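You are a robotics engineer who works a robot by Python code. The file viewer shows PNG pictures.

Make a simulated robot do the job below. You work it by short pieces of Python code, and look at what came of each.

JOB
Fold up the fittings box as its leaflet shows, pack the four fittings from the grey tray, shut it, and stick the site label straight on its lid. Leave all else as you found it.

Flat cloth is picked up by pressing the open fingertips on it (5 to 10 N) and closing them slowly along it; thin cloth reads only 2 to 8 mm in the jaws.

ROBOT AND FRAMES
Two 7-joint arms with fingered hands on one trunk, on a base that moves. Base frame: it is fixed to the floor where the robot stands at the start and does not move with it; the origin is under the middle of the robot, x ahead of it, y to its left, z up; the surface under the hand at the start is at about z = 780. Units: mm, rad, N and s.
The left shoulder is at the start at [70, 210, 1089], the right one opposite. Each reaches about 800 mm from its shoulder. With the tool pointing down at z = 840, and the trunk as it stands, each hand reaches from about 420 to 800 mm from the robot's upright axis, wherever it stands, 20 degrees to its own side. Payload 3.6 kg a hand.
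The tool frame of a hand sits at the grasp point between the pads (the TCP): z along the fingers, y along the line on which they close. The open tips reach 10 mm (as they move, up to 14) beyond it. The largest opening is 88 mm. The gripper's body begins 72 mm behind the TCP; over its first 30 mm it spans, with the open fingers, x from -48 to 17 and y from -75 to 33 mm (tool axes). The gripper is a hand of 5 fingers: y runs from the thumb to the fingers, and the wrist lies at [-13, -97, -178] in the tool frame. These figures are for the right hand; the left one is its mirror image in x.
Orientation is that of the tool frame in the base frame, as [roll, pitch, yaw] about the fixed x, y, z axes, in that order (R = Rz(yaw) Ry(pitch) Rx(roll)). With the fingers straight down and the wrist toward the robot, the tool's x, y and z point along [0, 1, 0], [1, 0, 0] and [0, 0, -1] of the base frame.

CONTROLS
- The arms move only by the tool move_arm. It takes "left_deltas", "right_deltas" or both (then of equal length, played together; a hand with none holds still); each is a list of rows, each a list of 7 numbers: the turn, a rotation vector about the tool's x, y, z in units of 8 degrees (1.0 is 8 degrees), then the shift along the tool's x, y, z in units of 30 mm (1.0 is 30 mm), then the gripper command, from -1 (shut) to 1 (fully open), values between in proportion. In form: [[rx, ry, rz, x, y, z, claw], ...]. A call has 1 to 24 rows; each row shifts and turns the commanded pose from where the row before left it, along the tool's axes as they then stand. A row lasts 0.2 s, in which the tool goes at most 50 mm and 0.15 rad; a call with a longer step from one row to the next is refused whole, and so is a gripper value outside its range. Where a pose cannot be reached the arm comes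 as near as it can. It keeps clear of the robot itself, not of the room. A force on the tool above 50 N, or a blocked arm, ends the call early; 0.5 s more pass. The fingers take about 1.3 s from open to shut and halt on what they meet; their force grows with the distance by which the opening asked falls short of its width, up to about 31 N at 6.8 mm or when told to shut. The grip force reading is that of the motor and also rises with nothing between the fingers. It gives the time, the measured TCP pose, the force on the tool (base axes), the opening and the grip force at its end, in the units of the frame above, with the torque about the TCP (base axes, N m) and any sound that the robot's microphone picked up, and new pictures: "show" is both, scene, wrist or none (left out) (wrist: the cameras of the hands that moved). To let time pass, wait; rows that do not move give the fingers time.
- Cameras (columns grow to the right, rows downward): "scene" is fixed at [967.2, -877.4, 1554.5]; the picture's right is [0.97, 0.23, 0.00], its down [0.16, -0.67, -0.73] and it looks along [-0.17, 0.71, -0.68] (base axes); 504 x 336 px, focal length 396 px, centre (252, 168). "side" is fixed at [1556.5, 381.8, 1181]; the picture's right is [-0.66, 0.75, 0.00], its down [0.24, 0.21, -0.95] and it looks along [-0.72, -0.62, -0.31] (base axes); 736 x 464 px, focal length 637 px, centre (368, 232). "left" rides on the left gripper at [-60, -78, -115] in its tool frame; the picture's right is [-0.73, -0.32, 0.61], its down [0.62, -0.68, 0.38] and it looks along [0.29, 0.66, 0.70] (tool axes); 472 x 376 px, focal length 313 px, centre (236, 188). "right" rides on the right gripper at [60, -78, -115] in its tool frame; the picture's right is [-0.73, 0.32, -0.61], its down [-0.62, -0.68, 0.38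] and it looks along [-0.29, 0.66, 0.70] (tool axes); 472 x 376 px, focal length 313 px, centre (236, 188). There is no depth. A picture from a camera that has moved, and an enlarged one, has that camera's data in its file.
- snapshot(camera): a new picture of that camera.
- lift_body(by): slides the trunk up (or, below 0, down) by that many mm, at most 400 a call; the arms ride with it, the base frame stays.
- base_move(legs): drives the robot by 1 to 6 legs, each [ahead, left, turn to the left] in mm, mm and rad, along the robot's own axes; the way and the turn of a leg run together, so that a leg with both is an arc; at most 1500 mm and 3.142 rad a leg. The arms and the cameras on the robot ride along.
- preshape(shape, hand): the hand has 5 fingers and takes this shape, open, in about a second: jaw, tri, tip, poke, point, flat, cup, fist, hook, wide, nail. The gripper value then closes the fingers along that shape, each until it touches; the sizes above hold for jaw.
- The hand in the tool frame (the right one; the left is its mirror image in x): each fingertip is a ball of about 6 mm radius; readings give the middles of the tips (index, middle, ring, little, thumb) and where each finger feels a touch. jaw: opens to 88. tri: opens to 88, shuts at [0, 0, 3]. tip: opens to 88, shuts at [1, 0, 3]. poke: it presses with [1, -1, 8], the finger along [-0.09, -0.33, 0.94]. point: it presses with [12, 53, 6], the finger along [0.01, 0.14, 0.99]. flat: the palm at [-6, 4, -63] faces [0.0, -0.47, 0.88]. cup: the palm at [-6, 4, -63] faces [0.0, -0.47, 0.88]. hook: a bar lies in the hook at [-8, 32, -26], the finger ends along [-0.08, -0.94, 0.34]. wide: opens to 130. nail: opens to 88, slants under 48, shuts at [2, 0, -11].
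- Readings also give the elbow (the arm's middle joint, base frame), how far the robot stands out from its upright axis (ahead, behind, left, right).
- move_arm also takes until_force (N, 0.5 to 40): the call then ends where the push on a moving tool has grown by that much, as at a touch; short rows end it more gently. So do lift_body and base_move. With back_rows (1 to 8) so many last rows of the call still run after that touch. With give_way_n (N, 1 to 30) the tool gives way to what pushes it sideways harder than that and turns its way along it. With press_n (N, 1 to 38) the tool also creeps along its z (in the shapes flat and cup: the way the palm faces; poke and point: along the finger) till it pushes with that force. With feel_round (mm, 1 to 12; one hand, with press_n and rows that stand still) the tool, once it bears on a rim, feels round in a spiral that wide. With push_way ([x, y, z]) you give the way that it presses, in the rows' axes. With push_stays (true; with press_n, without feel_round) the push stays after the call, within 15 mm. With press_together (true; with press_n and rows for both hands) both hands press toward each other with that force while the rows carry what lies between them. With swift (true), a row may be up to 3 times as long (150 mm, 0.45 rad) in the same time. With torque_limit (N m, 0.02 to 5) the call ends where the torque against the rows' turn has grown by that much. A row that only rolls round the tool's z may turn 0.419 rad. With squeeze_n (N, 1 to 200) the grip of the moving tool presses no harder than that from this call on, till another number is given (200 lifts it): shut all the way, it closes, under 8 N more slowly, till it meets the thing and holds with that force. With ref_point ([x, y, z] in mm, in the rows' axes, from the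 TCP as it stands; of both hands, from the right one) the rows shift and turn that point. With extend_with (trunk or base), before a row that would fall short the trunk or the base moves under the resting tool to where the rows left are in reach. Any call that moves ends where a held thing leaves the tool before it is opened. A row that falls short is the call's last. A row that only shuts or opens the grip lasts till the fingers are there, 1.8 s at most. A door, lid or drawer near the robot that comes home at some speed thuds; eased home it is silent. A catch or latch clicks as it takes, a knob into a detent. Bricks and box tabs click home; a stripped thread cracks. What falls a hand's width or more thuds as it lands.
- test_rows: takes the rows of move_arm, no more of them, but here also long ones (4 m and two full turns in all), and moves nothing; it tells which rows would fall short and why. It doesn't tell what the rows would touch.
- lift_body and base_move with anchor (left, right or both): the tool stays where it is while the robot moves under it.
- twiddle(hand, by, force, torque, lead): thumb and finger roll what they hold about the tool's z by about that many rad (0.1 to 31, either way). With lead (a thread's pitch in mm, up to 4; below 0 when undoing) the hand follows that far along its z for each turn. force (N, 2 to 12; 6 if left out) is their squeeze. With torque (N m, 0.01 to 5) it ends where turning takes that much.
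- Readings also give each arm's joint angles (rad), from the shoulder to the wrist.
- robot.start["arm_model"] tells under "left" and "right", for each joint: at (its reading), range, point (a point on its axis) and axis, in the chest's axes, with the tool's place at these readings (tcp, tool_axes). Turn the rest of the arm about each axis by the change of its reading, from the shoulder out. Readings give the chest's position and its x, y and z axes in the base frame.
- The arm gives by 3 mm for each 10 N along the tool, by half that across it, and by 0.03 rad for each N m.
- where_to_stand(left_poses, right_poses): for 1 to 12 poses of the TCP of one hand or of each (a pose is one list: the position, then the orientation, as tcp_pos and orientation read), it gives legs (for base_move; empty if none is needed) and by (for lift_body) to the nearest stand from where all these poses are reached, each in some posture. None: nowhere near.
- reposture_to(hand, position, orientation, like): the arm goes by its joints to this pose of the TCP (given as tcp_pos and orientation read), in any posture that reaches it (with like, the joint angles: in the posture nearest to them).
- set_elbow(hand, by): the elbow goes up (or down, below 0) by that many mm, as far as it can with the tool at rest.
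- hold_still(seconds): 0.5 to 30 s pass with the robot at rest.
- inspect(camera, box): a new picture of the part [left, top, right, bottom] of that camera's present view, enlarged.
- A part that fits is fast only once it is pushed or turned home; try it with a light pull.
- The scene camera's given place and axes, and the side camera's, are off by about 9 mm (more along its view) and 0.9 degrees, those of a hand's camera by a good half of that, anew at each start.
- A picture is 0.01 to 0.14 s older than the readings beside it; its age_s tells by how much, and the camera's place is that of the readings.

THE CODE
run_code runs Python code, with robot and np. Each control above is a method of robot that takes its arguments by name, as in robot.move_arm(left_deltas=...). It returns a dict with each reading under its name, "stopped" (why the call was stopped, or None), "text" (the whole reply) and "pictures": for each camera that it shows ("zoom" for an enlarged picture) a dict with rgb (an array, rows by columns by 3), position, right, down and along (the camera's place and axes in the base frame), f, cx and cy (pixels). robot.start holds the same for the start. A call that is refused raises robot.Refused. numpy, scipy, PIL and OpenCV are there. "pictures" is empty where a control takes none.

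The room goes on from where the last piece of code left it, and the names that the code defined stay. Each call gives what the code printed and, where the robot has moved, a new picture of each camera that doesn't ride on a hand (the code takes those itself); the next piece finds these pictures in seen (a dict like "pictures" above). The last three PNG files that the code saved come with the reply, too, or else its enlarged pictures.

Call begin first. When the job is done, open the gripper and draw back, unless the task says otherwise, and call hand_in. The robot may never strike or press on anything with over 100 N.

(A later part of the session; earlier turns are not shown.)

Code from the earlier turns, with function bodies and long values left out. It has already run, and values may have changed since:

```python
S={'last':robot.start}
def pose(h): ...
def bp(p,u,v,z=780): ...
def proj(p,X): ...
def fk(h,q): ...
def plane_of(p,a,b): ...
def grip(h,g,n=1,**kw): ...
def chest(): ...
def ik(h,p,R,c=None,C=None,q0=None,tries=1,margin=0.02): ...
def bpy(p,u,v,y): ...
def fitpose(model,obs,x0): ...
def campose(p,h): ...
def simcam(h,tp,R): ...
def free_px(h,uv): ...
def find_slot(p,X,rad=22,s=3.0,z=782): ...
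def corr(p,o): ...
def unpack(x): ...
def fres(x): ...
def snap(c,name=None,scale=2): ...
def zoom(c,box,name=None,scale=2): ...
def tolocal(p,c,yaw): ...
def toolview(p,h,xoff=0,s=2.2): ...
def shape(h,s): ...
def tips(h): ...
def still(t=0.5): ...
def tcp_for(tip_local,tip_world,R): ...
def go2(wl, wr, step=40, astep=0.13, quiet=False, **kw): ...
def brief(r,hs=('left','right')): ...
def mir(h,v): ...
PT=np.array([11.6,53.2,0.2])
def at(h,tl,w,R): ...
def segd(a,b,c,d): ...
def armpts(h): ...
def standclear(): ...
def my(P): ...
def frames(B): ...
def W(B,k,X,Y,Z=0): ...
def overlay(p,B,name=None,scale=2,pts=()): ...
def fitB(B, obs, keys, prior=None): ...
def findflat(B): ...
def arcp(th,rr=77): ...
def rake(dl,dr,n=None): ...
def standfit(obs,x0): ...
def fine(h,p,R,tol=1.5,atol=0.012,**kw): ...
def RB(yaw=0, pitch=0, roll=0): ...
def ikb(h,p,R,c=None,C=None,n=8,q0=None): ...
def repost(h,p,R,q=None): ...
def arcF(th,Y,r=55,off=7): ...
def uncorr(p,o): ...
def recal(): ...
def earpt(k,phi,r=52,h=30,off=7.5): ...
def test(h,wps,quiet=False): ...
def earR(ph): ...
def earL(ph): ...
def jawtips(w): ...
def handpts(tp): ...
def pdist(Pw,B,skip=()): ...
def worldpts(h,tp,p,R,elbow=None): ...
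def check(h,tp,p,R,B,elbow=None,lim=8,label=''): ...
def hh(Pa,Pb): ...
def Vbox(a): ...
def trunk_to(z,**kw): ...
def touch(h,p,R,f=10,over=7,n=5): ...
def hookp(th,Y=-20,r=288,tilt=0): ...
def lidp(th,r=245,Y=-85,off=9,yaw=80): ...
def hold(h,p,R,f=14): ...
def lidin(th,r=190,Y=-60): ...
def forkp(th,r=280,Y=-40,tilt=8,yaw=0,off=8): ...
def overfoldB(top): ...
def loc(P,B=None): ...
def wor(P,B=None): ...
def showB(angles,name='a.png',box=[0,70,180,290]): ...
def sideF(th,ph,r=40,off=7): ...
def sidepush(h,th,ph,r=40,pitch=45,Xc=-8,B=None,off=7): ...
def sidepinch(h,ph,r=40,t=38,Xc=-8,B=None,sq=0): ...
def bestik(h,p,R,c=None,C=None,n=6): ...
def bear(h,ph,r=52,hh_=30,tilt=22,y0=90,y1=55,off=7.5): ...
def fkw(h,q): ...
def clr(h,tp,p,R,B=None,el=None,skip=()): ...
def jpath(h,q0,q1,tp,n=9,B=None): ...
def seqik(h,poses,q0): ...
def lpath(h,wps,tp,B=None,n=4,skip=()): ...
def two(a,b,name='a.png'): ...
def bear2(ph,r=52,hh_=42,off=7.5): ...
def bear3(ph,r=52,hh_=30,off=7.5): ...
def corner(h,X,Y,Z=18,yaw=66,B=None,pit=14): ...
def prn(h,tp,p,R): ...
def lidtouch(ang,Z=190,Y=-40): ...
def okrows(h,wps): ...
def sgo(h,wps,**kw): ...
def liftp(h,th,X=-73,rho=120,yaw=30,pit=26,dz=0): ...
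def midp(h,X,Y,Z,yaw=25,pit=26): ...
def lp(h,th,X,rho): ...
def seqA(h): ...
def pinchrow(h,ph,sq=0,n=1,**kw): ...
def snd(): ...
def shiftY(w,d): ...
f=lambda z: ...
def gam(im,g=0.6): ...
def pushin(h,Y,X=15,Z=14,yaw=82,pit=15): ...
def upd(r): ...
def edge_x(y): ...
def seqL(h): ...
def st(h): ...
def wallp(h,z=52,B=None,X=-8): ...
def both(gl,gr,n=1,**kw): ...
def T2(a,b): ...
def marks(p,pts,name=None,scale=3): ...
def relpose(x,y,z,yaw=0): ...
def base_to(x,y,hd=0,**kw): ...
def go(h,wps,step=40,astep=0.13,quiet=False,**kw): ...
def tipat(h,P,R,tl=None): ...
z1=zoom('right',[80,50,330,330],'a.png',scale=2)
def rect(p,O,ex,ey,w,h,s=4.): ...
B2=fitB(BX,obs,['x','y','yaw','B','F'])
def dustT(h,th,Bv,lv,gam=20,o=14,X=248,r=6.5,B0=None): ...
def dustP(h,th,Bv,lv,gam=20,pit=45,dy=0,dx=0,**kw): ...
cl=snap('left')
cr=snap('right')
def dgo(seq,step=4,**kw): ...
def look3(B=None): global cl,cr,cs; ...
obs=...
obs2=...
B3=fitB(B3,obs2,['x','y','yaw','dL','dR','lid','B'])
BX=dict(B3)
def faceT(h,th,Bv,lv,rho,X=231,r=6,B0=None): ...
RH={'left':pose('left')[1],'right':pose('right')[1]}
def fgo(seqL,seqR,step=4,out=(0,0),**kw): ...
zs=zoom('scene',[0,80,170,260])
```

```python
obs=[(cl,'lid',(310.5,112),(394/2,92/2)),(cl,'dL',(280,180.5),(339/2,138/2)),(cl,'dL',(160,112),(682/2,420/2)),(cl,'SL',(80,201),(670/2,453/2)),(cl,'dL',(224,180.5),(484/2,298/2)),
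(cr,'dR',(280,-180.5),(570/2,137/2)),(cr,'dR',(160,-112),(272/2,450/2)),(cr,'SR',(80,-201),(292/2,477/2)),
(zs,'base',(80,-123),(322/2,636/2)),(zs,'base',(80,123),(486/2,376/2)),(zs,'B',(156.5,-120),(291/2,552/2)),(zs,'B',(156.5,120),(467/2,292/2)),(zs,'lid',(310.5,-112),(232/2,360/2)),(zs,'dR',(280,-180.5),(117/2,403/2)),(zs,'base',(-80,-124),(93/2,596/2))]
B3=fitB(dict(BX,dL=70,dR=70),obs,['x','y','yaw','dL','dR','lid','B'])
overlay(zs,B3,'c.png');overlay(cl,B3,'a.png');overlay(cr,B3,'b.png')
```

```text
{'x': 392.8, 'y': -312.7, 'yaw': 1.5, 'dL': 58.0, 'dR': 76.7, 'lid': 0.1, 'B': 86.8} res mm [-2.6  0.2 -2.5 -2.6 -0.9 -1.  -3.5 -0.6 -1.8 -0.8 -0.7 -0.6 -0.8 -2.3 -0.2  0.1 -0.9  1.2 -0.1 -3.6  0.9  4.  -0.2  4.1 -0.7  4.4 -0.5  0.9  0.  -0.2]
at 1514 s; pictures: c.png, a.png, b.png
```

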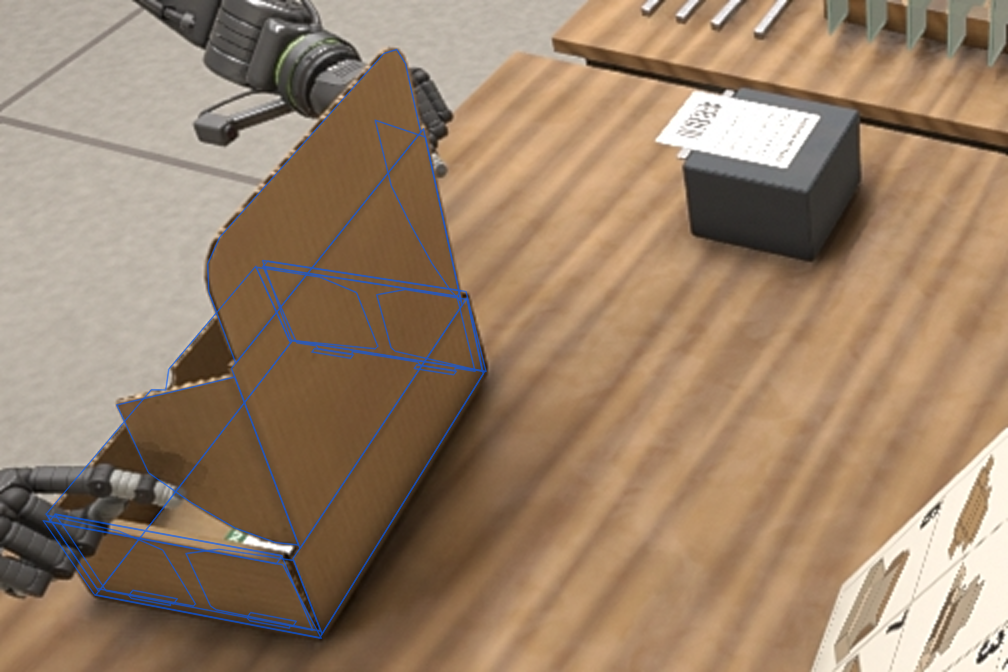

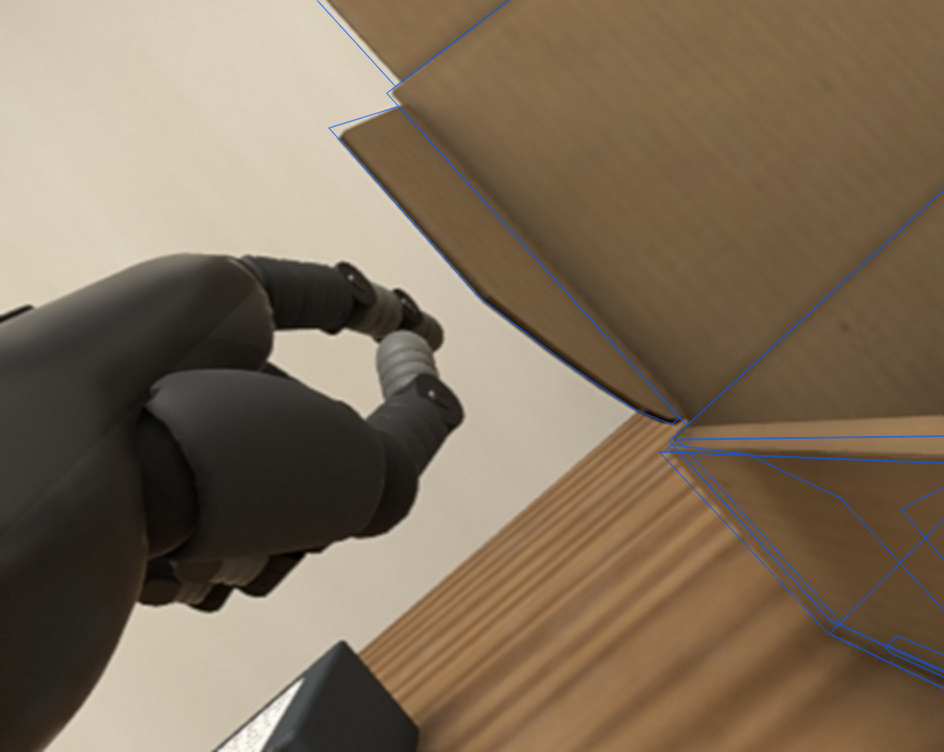

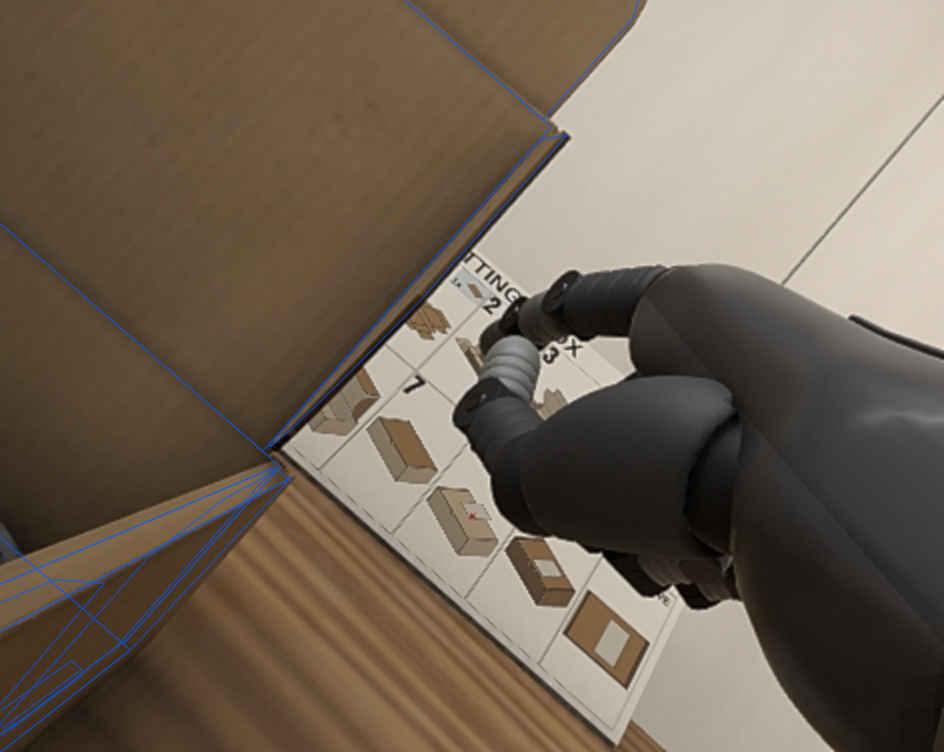

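```python
BX=dict(B3)
RH={'left':RB(-27,48),'right':RB(27,48)}
fgo([(45,86.8,0,58),(52,86.8,0,56)],[(62,86.8,0,58),(71,86.8,0,56)],step=5)
fgo([(58,86.8,0,56),(70,86.8,0,55),(82,86,0,54),(92,85,0,53),(103,83.5,0,52),(112,82,-1,51)],[(77,86.8,0,55),(88,86.8,0,54),(99,86,0,53),(108,85,0,52),(112,83.5,0,51.5),(116,82,-1,51)],step=3.5)
Bt=dict(BX,B=82,lid=-1,dL=112,dR=116)
look3(Bt); zs=zoom('scene',[0,80,170,260]); overlay(zs,Bt,'c.png')
```

```text
left tip [ 48.9 151.  154.8] want [ 47.7 152.  154. ] F [-0.27, -0.17, -0.24] touch None
right tip [  35.5 -136.   155.1] want [  36.9 -136.9  154.6] F [-0.41, -0.08, -0.05] touch None
left tip [ 50.3  99.6 156.6] want [ 52.1  99.4 158.1] F [-0.37, 2.18, -0.89] touch [[-15.8, 57.5, 3.5], None, None, None, None]
right tip [ 52.9 -96.  159. ] want [ 53.1 -95.9 158. ] F [-0.15, -1.63, -0.06] touch [[15.7, 56.7, 3.6], None, None, None, None]
at 1521 s; pictures: scene, side, a.png, b.png, c.png
```

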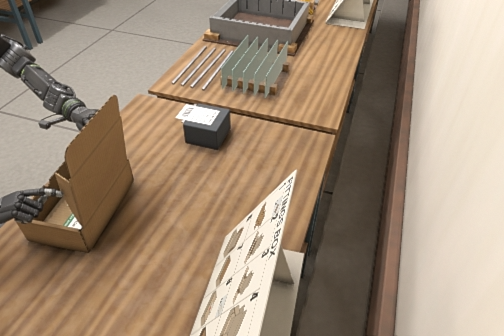

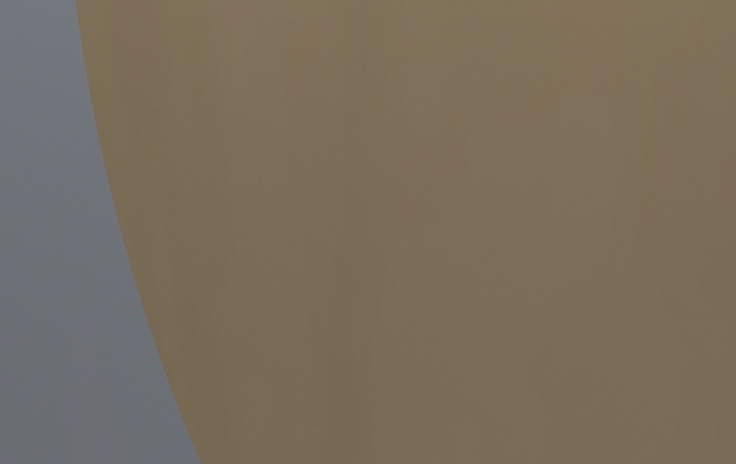

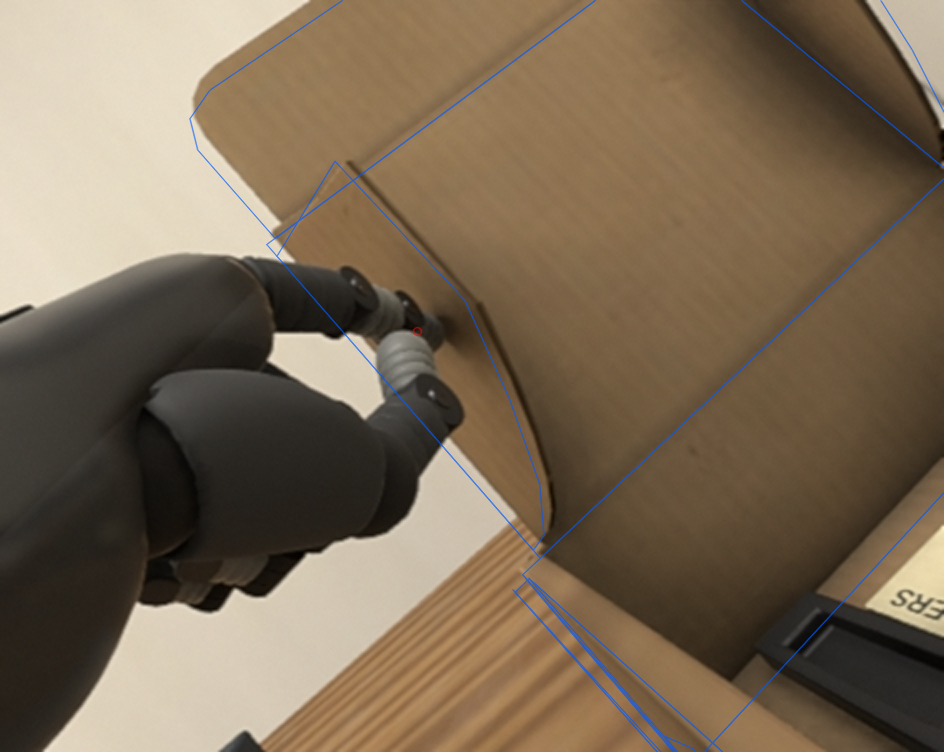

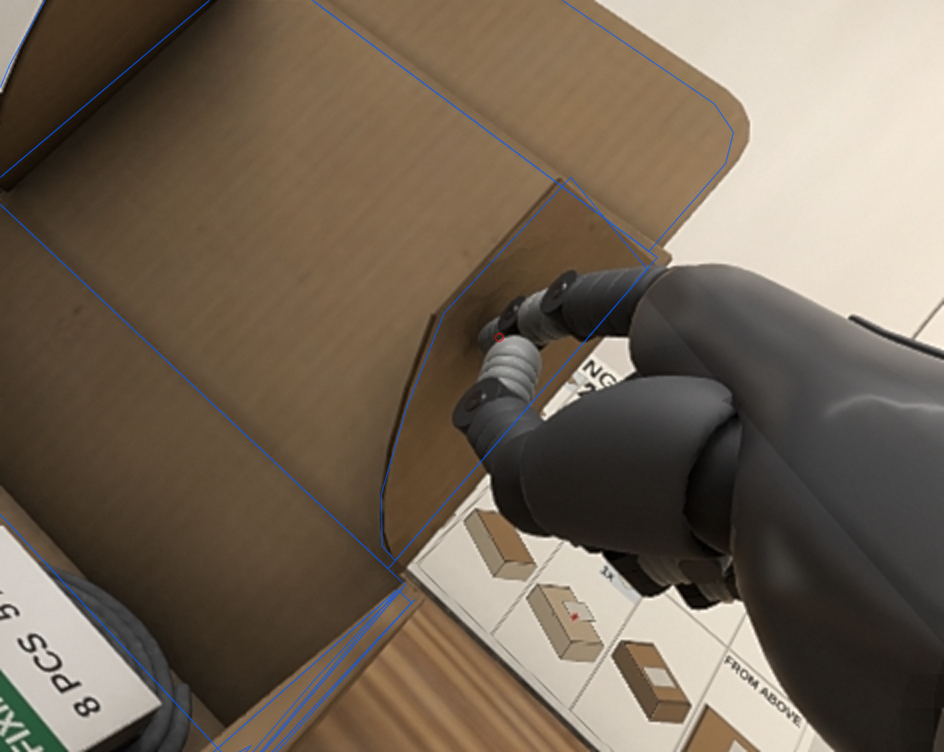

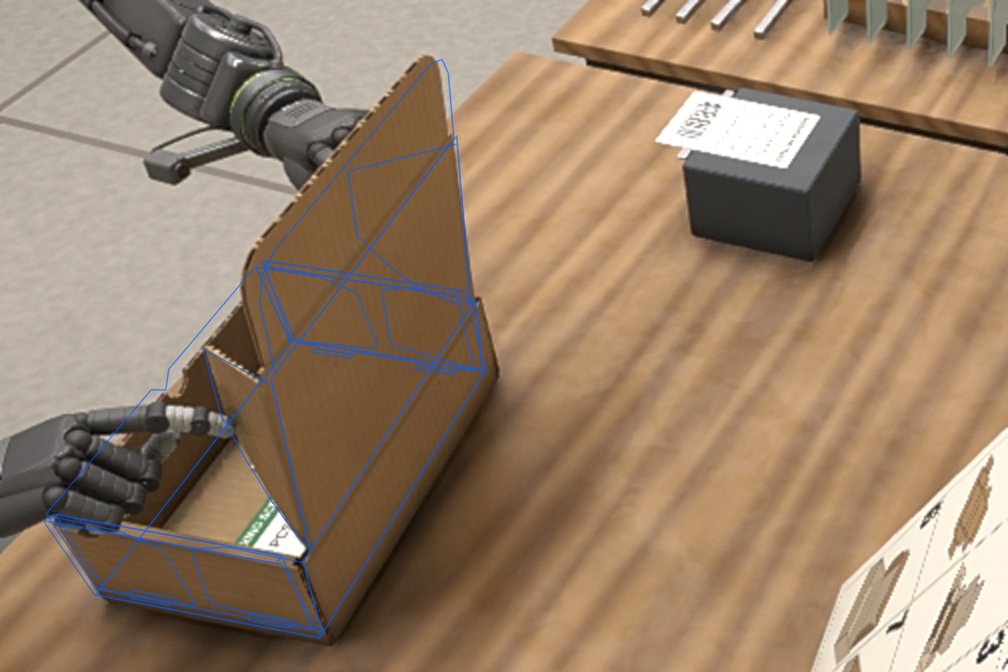

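```python
obs=[(cl,'lid',(310.5,112),(272/2,232/2)),(cl,'dL',(280,180.5),(349/2,161/2)),(cl,'dL',(224,180.5),(481/2,303/2)),(cl,'dL',(160,112),(545/2,548/2)),
(cr,'lid',(310.5,-112),(671/2,258/2)),(cr,'dR',(280,-180.5),(560/2,180/2)),(cr,'dR',(224,-180.5),(432/2,316/2)),(cr,'dR',(160,-112),(396/2,567/2)),
(zs,'base',(80,-123),(331/2,640/2)),(zs,'base',(80,123),(498/2,378/2)),(zs,'B',(156.5,-120),(303/2,558/2)),(zs,'B',(156.5,120),(479/2,297/2)),(zs,'dR',(280,-180.5),(206/2,348/2)),(zs,'lid',(310.5,112),(453/2,134/2)),(zs,'base',(-80,-124),(103/2,600/2))]
B3=fitB(Bt,obs,['x','y','yaw','dL','dR','lid','B'])
for h,k in (('left','dL'),('right','dR')):
    R_,t_=frames(B3)[k]; print(h,(R_.T@(tips(h)[0]-t_)).round(1))
```

```text
{'x': 402.1, 'y': -313.9, 'yaw': 0.9, 'dL': 113.6, 'dR': 120.1, 'lid': -3.7, 'B': 86.8} res mm [-1.4  1.5 -0.5 -1.4 -1.  -1.5 -3.7 -1.9 -1.8 -1.1  0.3 -1.6  0.6 -1.   2.  -1.4 -0.3  1.8 -0.3 -2.   0.   3.4 -0.   3.5 -0.3 -0.4 -0.8  1.1  0.4 -0.9]
left [229.9 164.4 -11.4]
right [ 232.9 -162.7   -8.7]
at 1521 s; pictures: none, as the robot has not moved
```

```python
BX=dict(B3)
def ptP(h,k,th,pt,**kw):
    B=dict(BX,**kw); B[k]=th
    return tipat(h,W(B,k,*pt),RH[h])
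ptL=(229.9,164.0,-11.4); ptR=(232.9,-162.5,-8.7)
r=go2([ptP('left','dL',120,ptL),ptP('left','dL',127,ptL)],[ptP('right','dR',122,ptR),ptP('right','dR',124,ptR)],step=3,quiet=True)
r=still(0.5); print(r['left_mean force'],r['right_mean force'],loc(tips('left')[0]),loc(tips('right')[0]))
cl1=snap('left','d.png');cr1=snap('right')
r=go2([ptP('left','dL',t,ptL) for t in (115,100,88,75)],[ptP('right','dR',t,ptR) for t in (112,97,85,72)],step=5,quiet=True)
r=still(0.5)
Bt=dict(BX,dL=90,dR=90,lid=-2)
look3(Bt); zs=zoom('scene',[0,80,170,260]); overlay(zs,Bt,'c.png')
```

```text
[-0.32, 2.07, 0.34] [0.08, -1.49, -0.01] [ 44.678  89.239 155.194] [ 46.132 -90.491 158.416]
at 1527 s; pictures: scene, side, a.png, b.png, c.png
```

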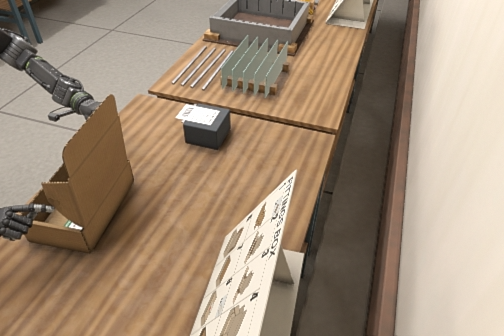

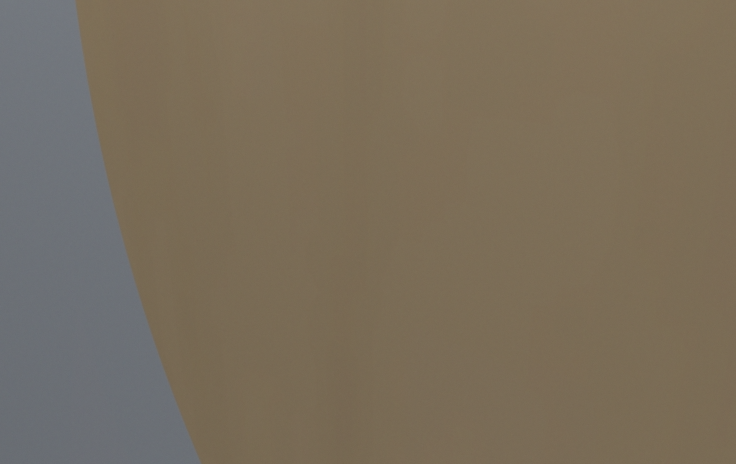

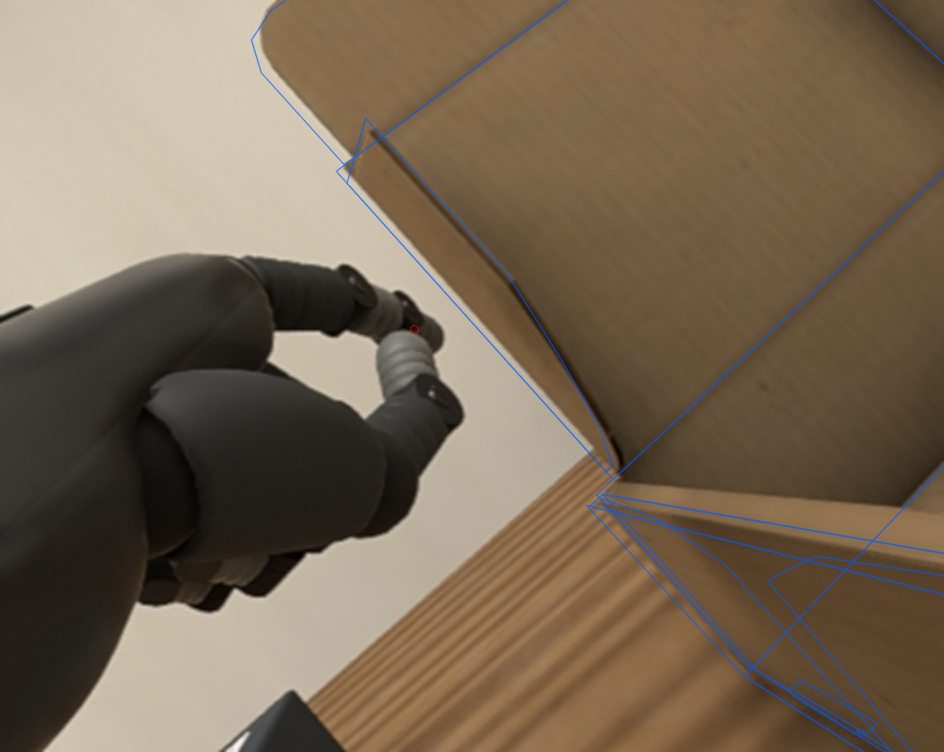

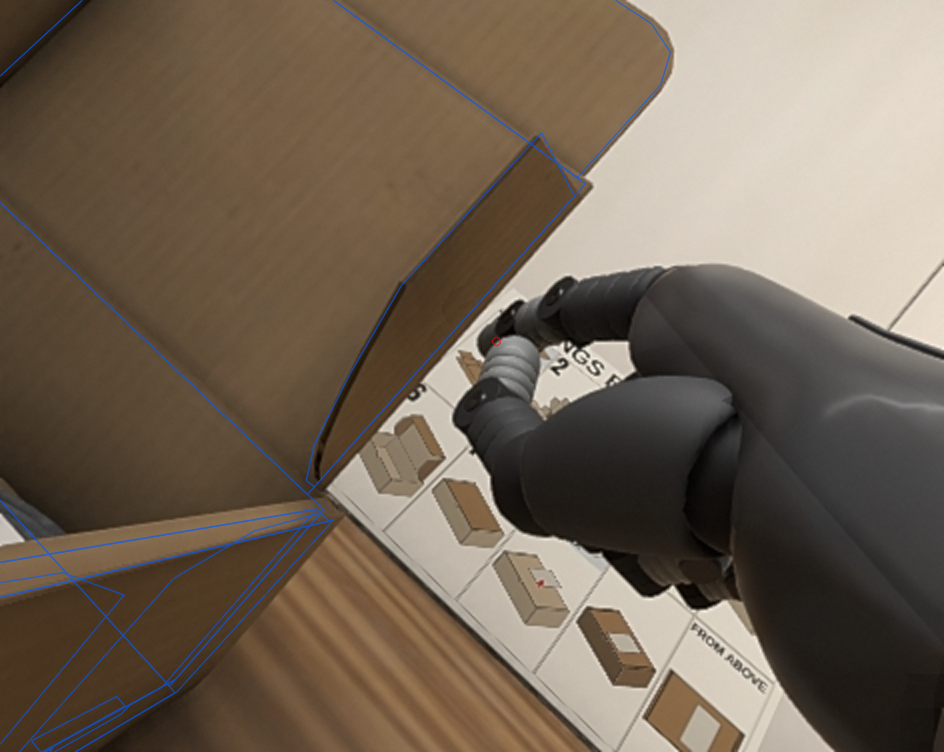

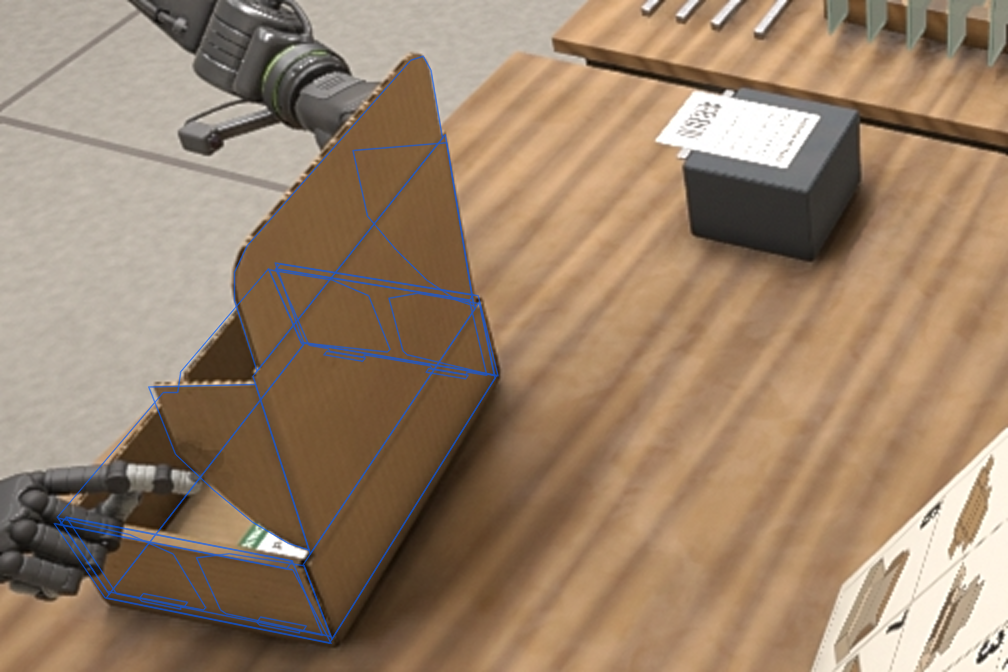

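```python
CAMT={'left':np.array([-60,-78,-115.]),'right':np.array([60,-78,-115.])}
def camat(h,C_,R): return np.array(C_,float)-R@CAMT[h],R
wl=[camat('left',wor([-150,150,215]),RB(-22,40)),camat('left',wor([-190,112,230]),RB(-20,30))]
wr=[camat('right',wor([-150,-150,215]),RB(22,40)),camat('right',wor([-190,-112,230]),RB(20,30))]
print(loc(cl['position']),loc(cr['position']))
for h,w_ in (('left',wl),('right',wr)): print(okrows(h,w_)[0]); lpath(h,w_,'point',Bt)
```

```text
[-133.153  162.646  130.408] [-131.402 -171.176  139.657]
True
[('dL', 11, 0, 137), ('dL', 5, 0, 183)]
True
[('dR', 11, 0, 137), ('dR', 5, 0, 183)]
at 1527 s; pictures: scene, side
```

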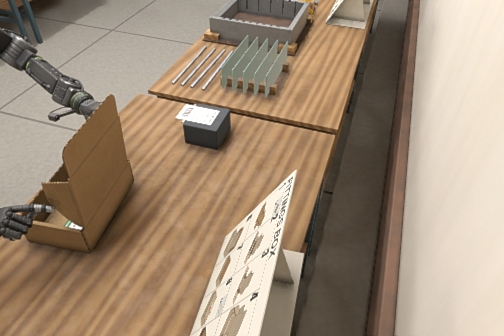

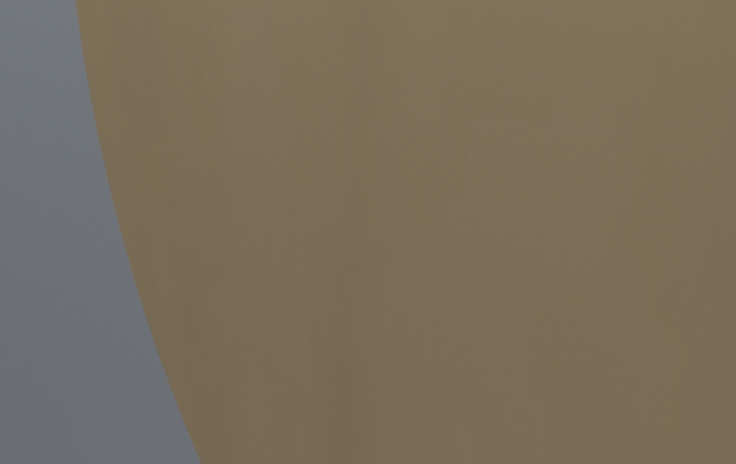

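```python
wl=[camat('left',wor([-215,180,150]),RH['left']),camat('left',wor([-235,112,200]),RB(-25,35))]
wr=[camat('right',wor([-215,-185,155]),RH['right']),camat('right',wor([-235,-112,200]),RB(25,35))]
for h,w_ in (('left',wl),('right',wr)): print(okrows(h,w_)[0]); lpath(h,w_,'point',Bt)
r=go2(wl,wr,step=15)
cl=snap('left');cr=snap('right'); print(loc(cl['position']),loc(cr['position']))
def zoomat(c,P,half=60,name=None,B=None):
    pc=snap(c); u,v=proj(pc,P); hh_=half*376/472
    u=min(max(u,half),472-half); v=min(max(v,hh_),376-hh_)
    z=zoom(c,[int(u-half),int(v-hh_),int(u+half),int(v+hh_)],name)
    if B is not None: overlay(z,B,name)
    return z
zl=zoomat('left',wor([40,112,140]),110,'a.png'); zr=zoomat('right',wor([40,-112,140]),110,'b.png')
```

```text
True
[('dL', 20, 0, 125), ('dL', 61, 0, 142)]
True
[('dR', 20, 0, 120), ('dR', 62, 0, 145)]
t=1529.6 stop=-
  left p=[ 306.8 -204.   932.1] o=[2.528 0.001 1.149] F=[-0.3 -0.7 -0.3] w=80.5 gf=0.0
  right p=[ 310.6 -425.8  933.3] o=[2.529 0.005 2.015] F=[-0.3 -0.5  0.1] w=0.2 gf=0.1
[-238.121  104.777  194.621] [-240.934 -107.36   204.893]
at 1530 s; pictures: scene, side, a.png, b.png
```

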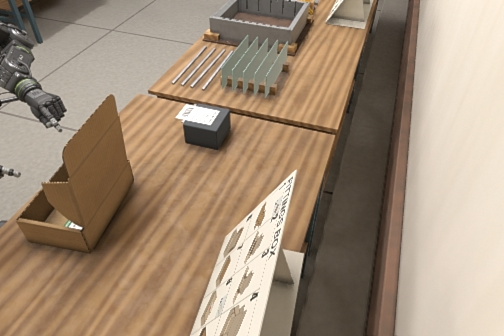

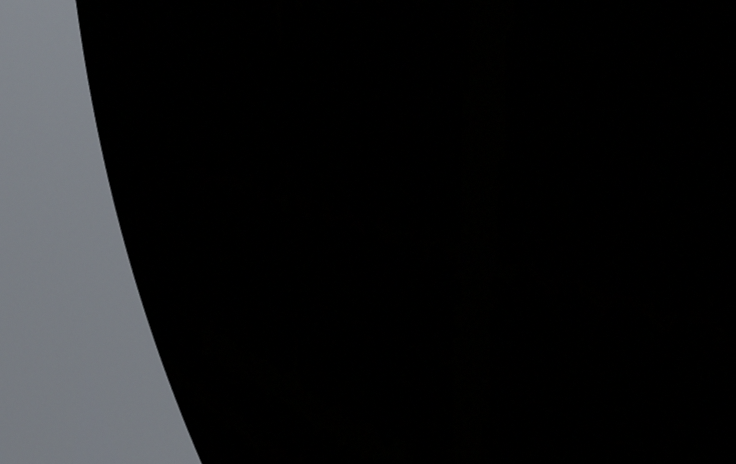

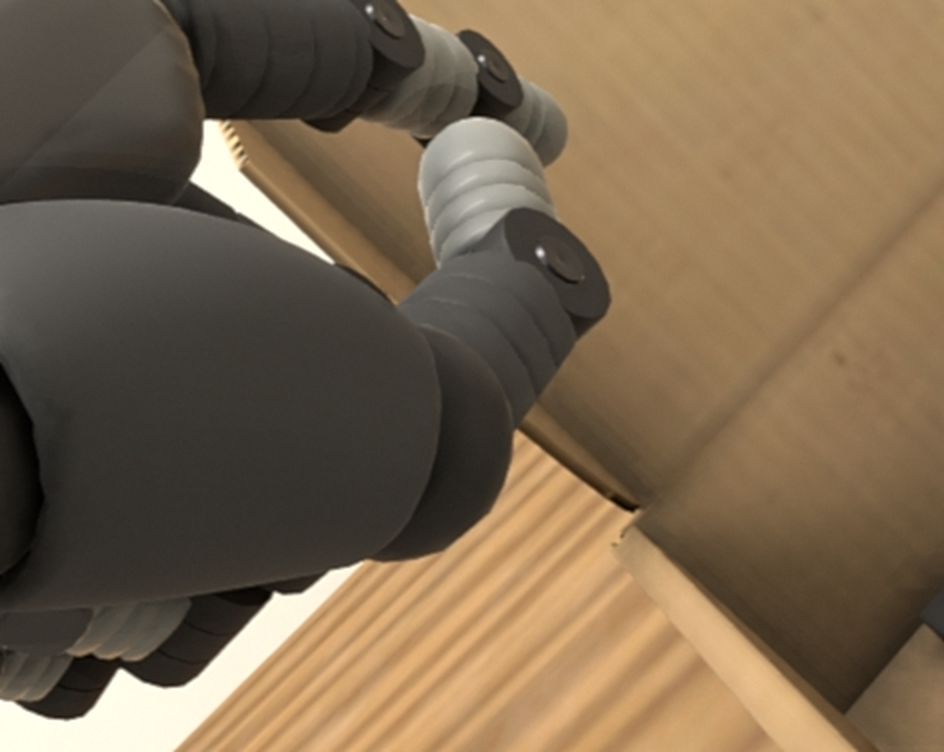

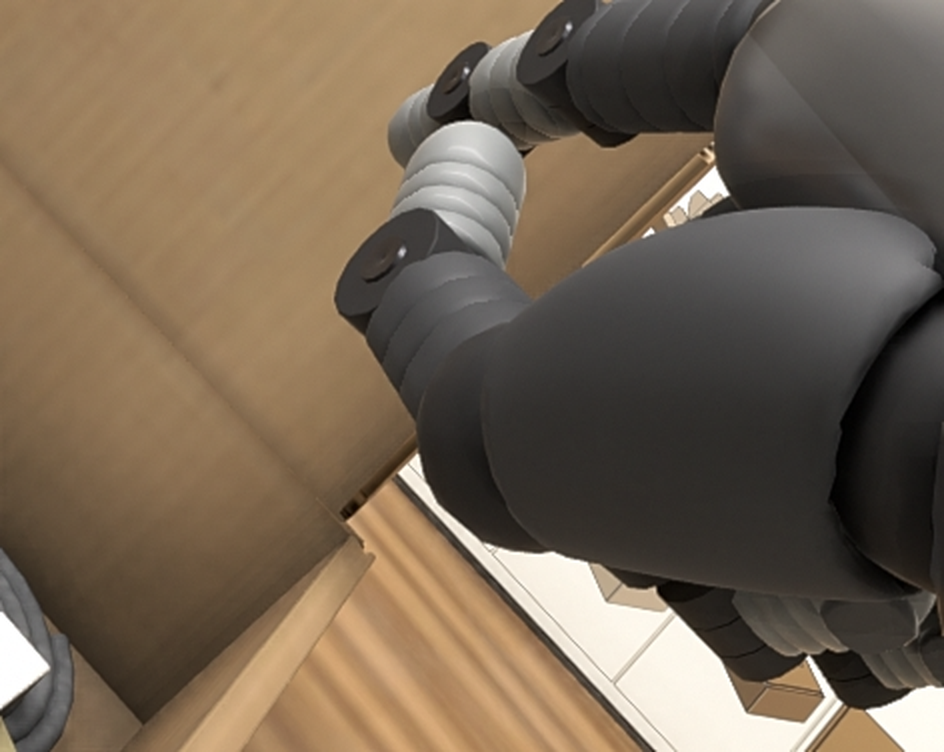

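```python
wl=[camat('left',wor([-215,180,150]),RH['left']),ptP('left','dL',72,ptL)]
wr=[camat('right',wor([-215,-185,155]),RH['right']),ptP('right','dR',70,ptR)]
for h,w_ in (('left',wl),('right',wr)): lpath(h,w_,'point',Bt)
r=go2(wl,wr,step=12)
look3(Bt)
```

```text
[('dL', 62, 0, 135), ('dL', 20, 0, 115)]
[('dR', 63, 0, 134), ('dR', 18, 0, 117)]
t=1533.0 stop=-
  left p=[ 421.1 -149.6  898.4] o=[2.311 0.002 1.127] F=[-0.1  1.3 -0.1] w=80.5 gf=0.1
  right p=[ 427.5 -477.7  900.1] o=[ 2.306 -0.004  2.07 ] F=[ 0.4  0.  -0.4] w=0.2 gf=0.0
at 1533 s; pictures: scene, side, a.png, b.png
```

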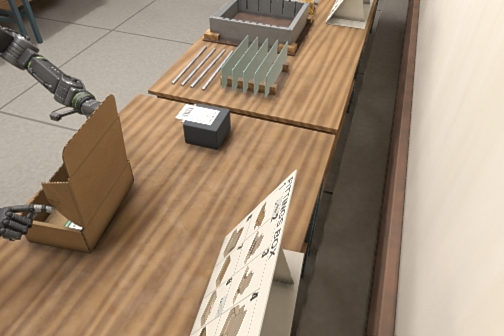

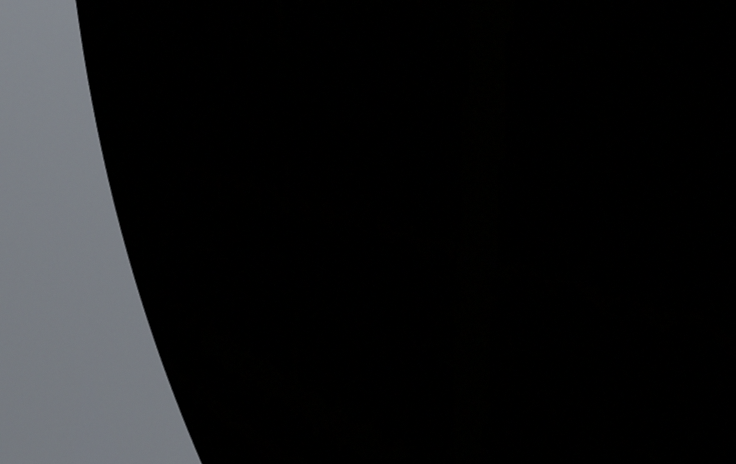

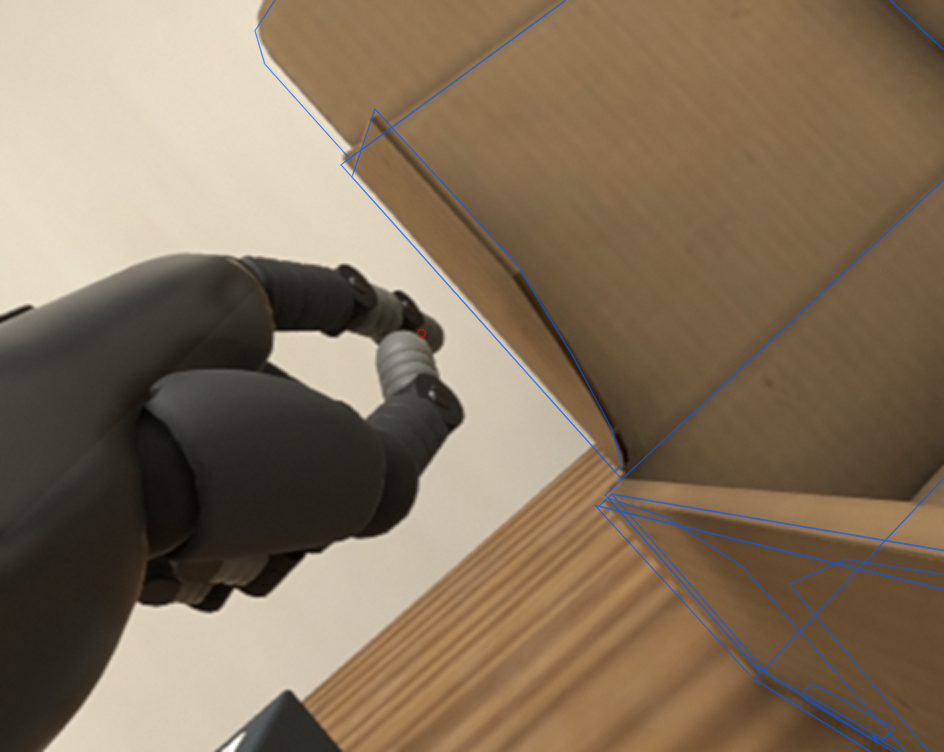

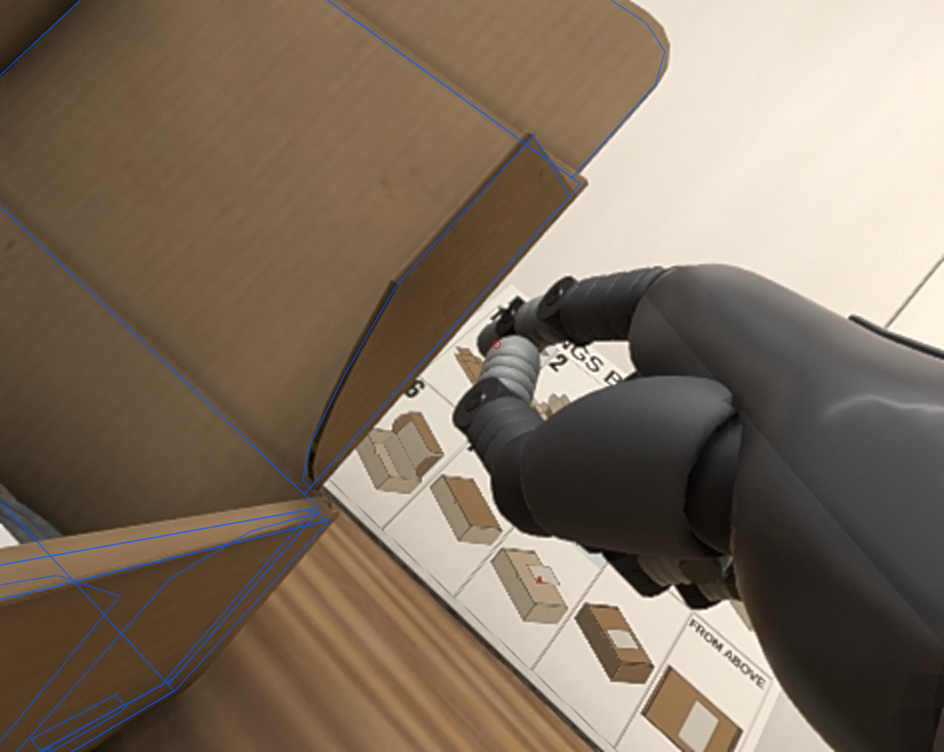

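```python
ptL2=(229.9,166.0,-11.4)
r=go2([ptP('left','dL',88,ptL2,lid=-2),ptP('left','dL',100,ptL2,lid=-2),ptP('left','dL',112,ptL2,lid=-3),ptP('left','dL',124,ptL),ptP('left','dL',132.5,ptL)],
      [ptP('right','dR',88,ptR,lid=-2),ptP('right','dR',100,ptR,lid=-2),ptP('right','dR',111,ptR,lid=-3),ptP('right','dR',120,ptR),ptP('right','dR',122.5,ptR)],step=3.5,quiet=True)
r=still(0.5); print(r['left_mean force'],r['right_mean force'],loc(tips('left')[0]),loc(tips('right')[0]))
r=go2([ptP('left','dL',t,ptL) for t in (118,102,88,72)],[ptP('right','dR',t,ptR) for t in (110,96,84,70)],step=5,quiet=True)
r=still(0.5)
look3(Bt); zs=zoom('scene',[0,80,170,260]); overlay(zs,Bt,'c.png')
```

```text
[-0.47, 1.98, 0.7] [-0.51, -1.38, -0.71] [ 45.727  87.294 156.843] [ 43.89  -91.533 158.681]
at 1541 s; pictures: scene, side, a.png, b.png, c.png
```

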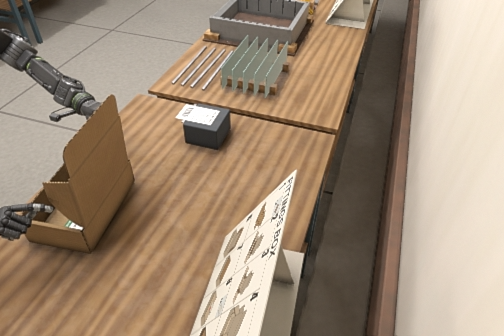

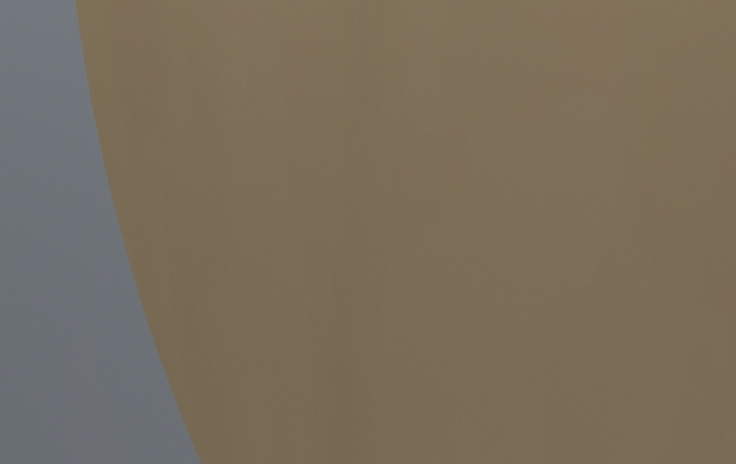

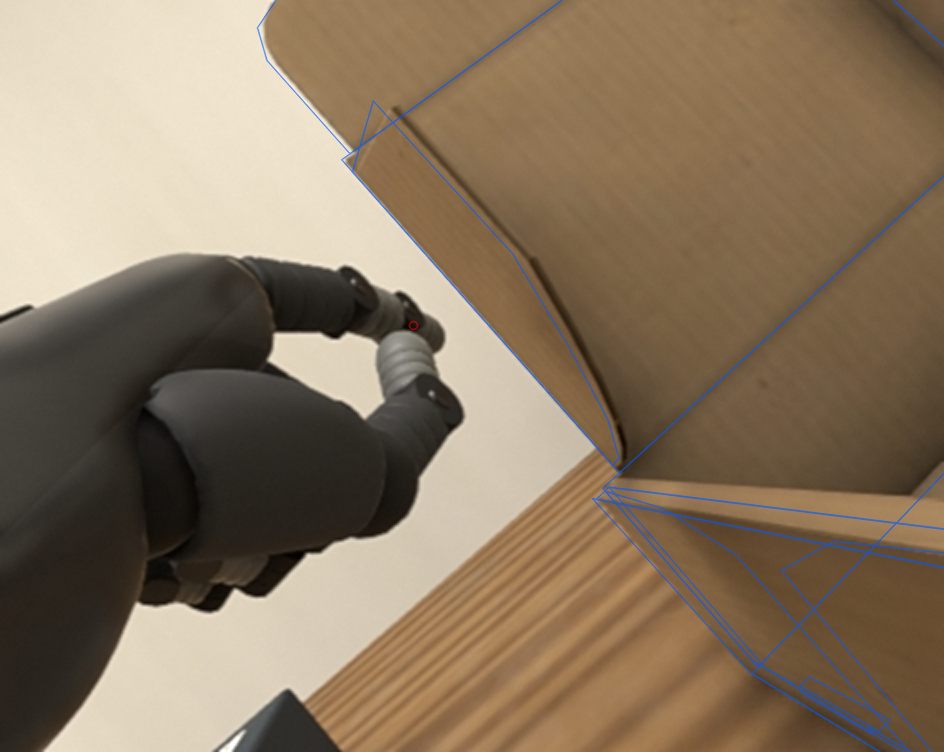

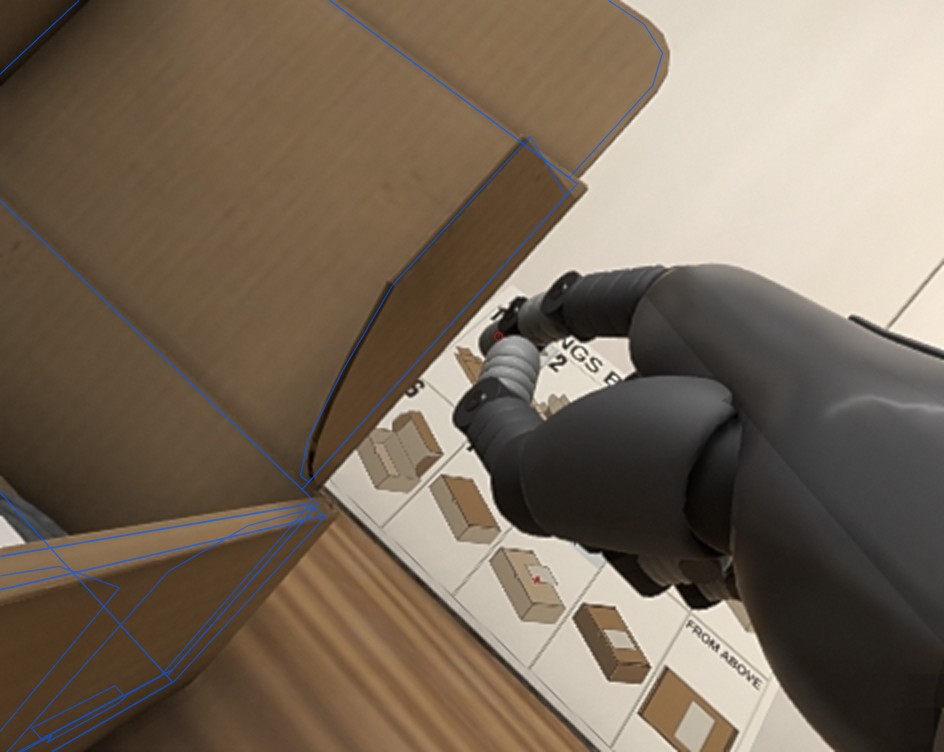

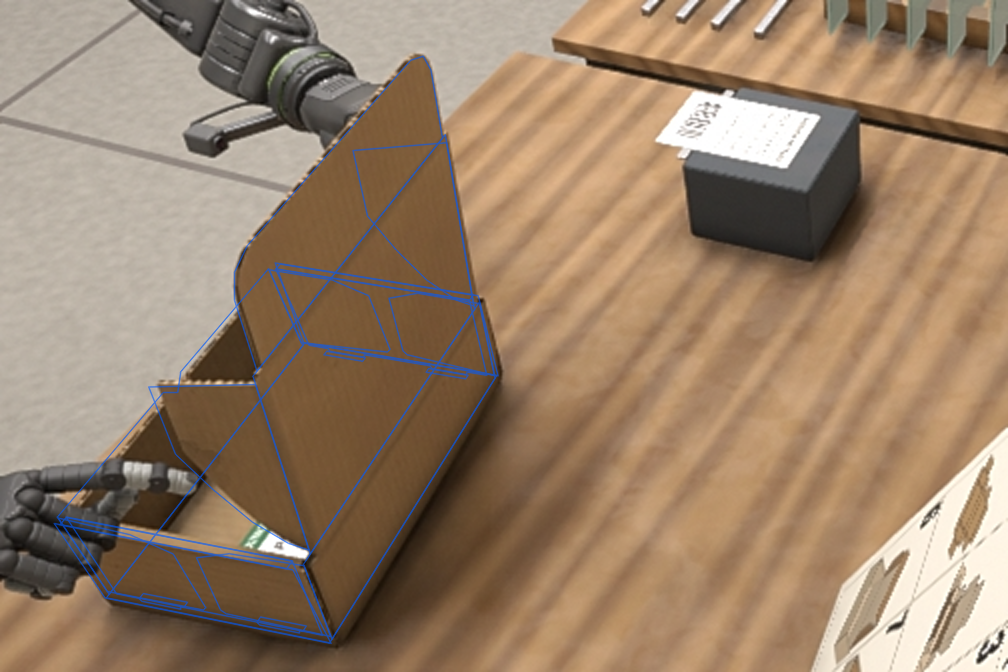

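```python
BX=dict(BX,x=404.0,y=-315.0,yaw=0.6,dL=93,dR=93,lid=-2,B=86.8)
print('coil',loc(bp(z1,480/2,595/2,793),B2),'tag',loc(bp(z1,432/2,583/2,795),B2),'screwbox',loc(bp(z1,478/2,563/2,830),B2))
wl=[camat('left',wor([-215,200,150]),RH['left']),(wor([-60,300,230]),RB(-70,45))]
wr=[camat('right',wor([-215,-200,155]),RH['right']),(wor([-90,-200,300]),RB(15,38))]
for h,w_ in (('left',wl),('right',wr)): print(okrows(h,w_)[0]); lpath(h,w_,'point',BX)
r=go2(wl,wr,step=20)
shape('right','flat'); print(S['last']['right_fingertips'])
FC=np.array([-9,58,-38.5]); fdir=np.array([0,.807,.59]); fn=np.array([0,-.59,.807])
def tuckP(th,Bv,lv,tilt,Y=-10,off=7.5,yaw=0):
    B=dict(BX,B=Bv,lid=lv,tuck=th); E=W(B,'tuck',382,Y,-0.5); R=RB(yaw,36+tilt)
    return E-R@(FC+fn*off),R
tseq=[(0,86.8,-2,0),(3,90,12,2),(20,90,9,6),(45,89,7,12),(70,88,6,17),(98,87,6,22)]
for a in tseq:
    p_,R_=tuckP(*a); L=ikb('right',p_,R_,n=3); print(a,loc(p_).round(0),loc(W(dict(BX,B=a[1],lid=a[2],tuck=a[0]),'tuck',382,0)).round(1),L[0][:2],L[0][2].round(2), clr('right','flat',p_,R_,dict(BX,B=a[1],lid=a[2],tuck=a[0]),skip=('tuck',)))
```

```text
coil [ 49.501 -99.394  11.5  ] tag [  22.656 -102.934   13.5  ] screwbox [ 26.076 -93.747  48.5  ]
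True
[('dL', 31, 0, 123), ('dL', 98, 0, 160)]
True
[('dR', 26, 0, 124), ('dR', 83, 0, 182)]
t=1544.8 stop=-
  left p=[ 339.2  -15.2 1012.6] o=[2.362 0.    0.352] F=[-0.7  0.2  0.1] w=0.0 gf=0.1
  right p=[ 316.7 -517.3 1081.2] o=[ 2.478 -0.004  1.84 ] F=[-0.3  0.3 -0.4] w=80.6 gf=0.0
[[10.0, 77.5, -18.4], [-8.8, 83.5, -11.8], [-27.2, 78.2, -14.9], [-44.1, 56.6, -23.0], [35.7, 46.8, -40.1]]
(0, 86.8, -2, 0) [ 80.  -1. 244.] [103.8   0.  302. ] (0.0, 0.29) [ 0.62  0.05 -0.68  1.68 -0.37 -1.12  0.74] ('lid', 60, 14, 275)
(3, 90, 12, 2) [  7.  -1. 239.] [ 28.5   0.  297.2] (0.0, 0.28) [ 0.33 -0.02 -0.62  1.97 -0.53 -1.14  0.58] ('lid', 68, 3, 265)
(20, 90, 9, 6) [  3.  -1. 232.] [ 20.2   0.  292.1] (0.0, 0.35) [ 0.3   0.02 -0.66  1.97 -0.61 -1.06  0.67] ('lid', 65, 2, 248)
(45, 89, 7, 12) [ -3.  -1. 215.] [  8.7  -0.  275.6] (0.0, 0.47) [ 0.25  0.09 -0.72  1.94 -0.78 -0.94  0.87] ('lid', 57, 2, 213)
(70, 88, 6, 17) [ -4.  -1. 189.] [  2.2  -0.  250.8] (0.0, 0.54) [ 0.22  0.14 -0.77  1.86 -0.98 -0.85  1.11] ('lid', 45, 1, 176)
(98, 87, 6, 22) [  4.  -1. 155.] [  4.8   0.  217.5] (0.0, 0.57) [ 0.23  0.16 -0.82  1.7  -1.25 -0.8   1.43] ('lid', 32, 1, 119)
at 1546 s; pictures: scene, side
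```

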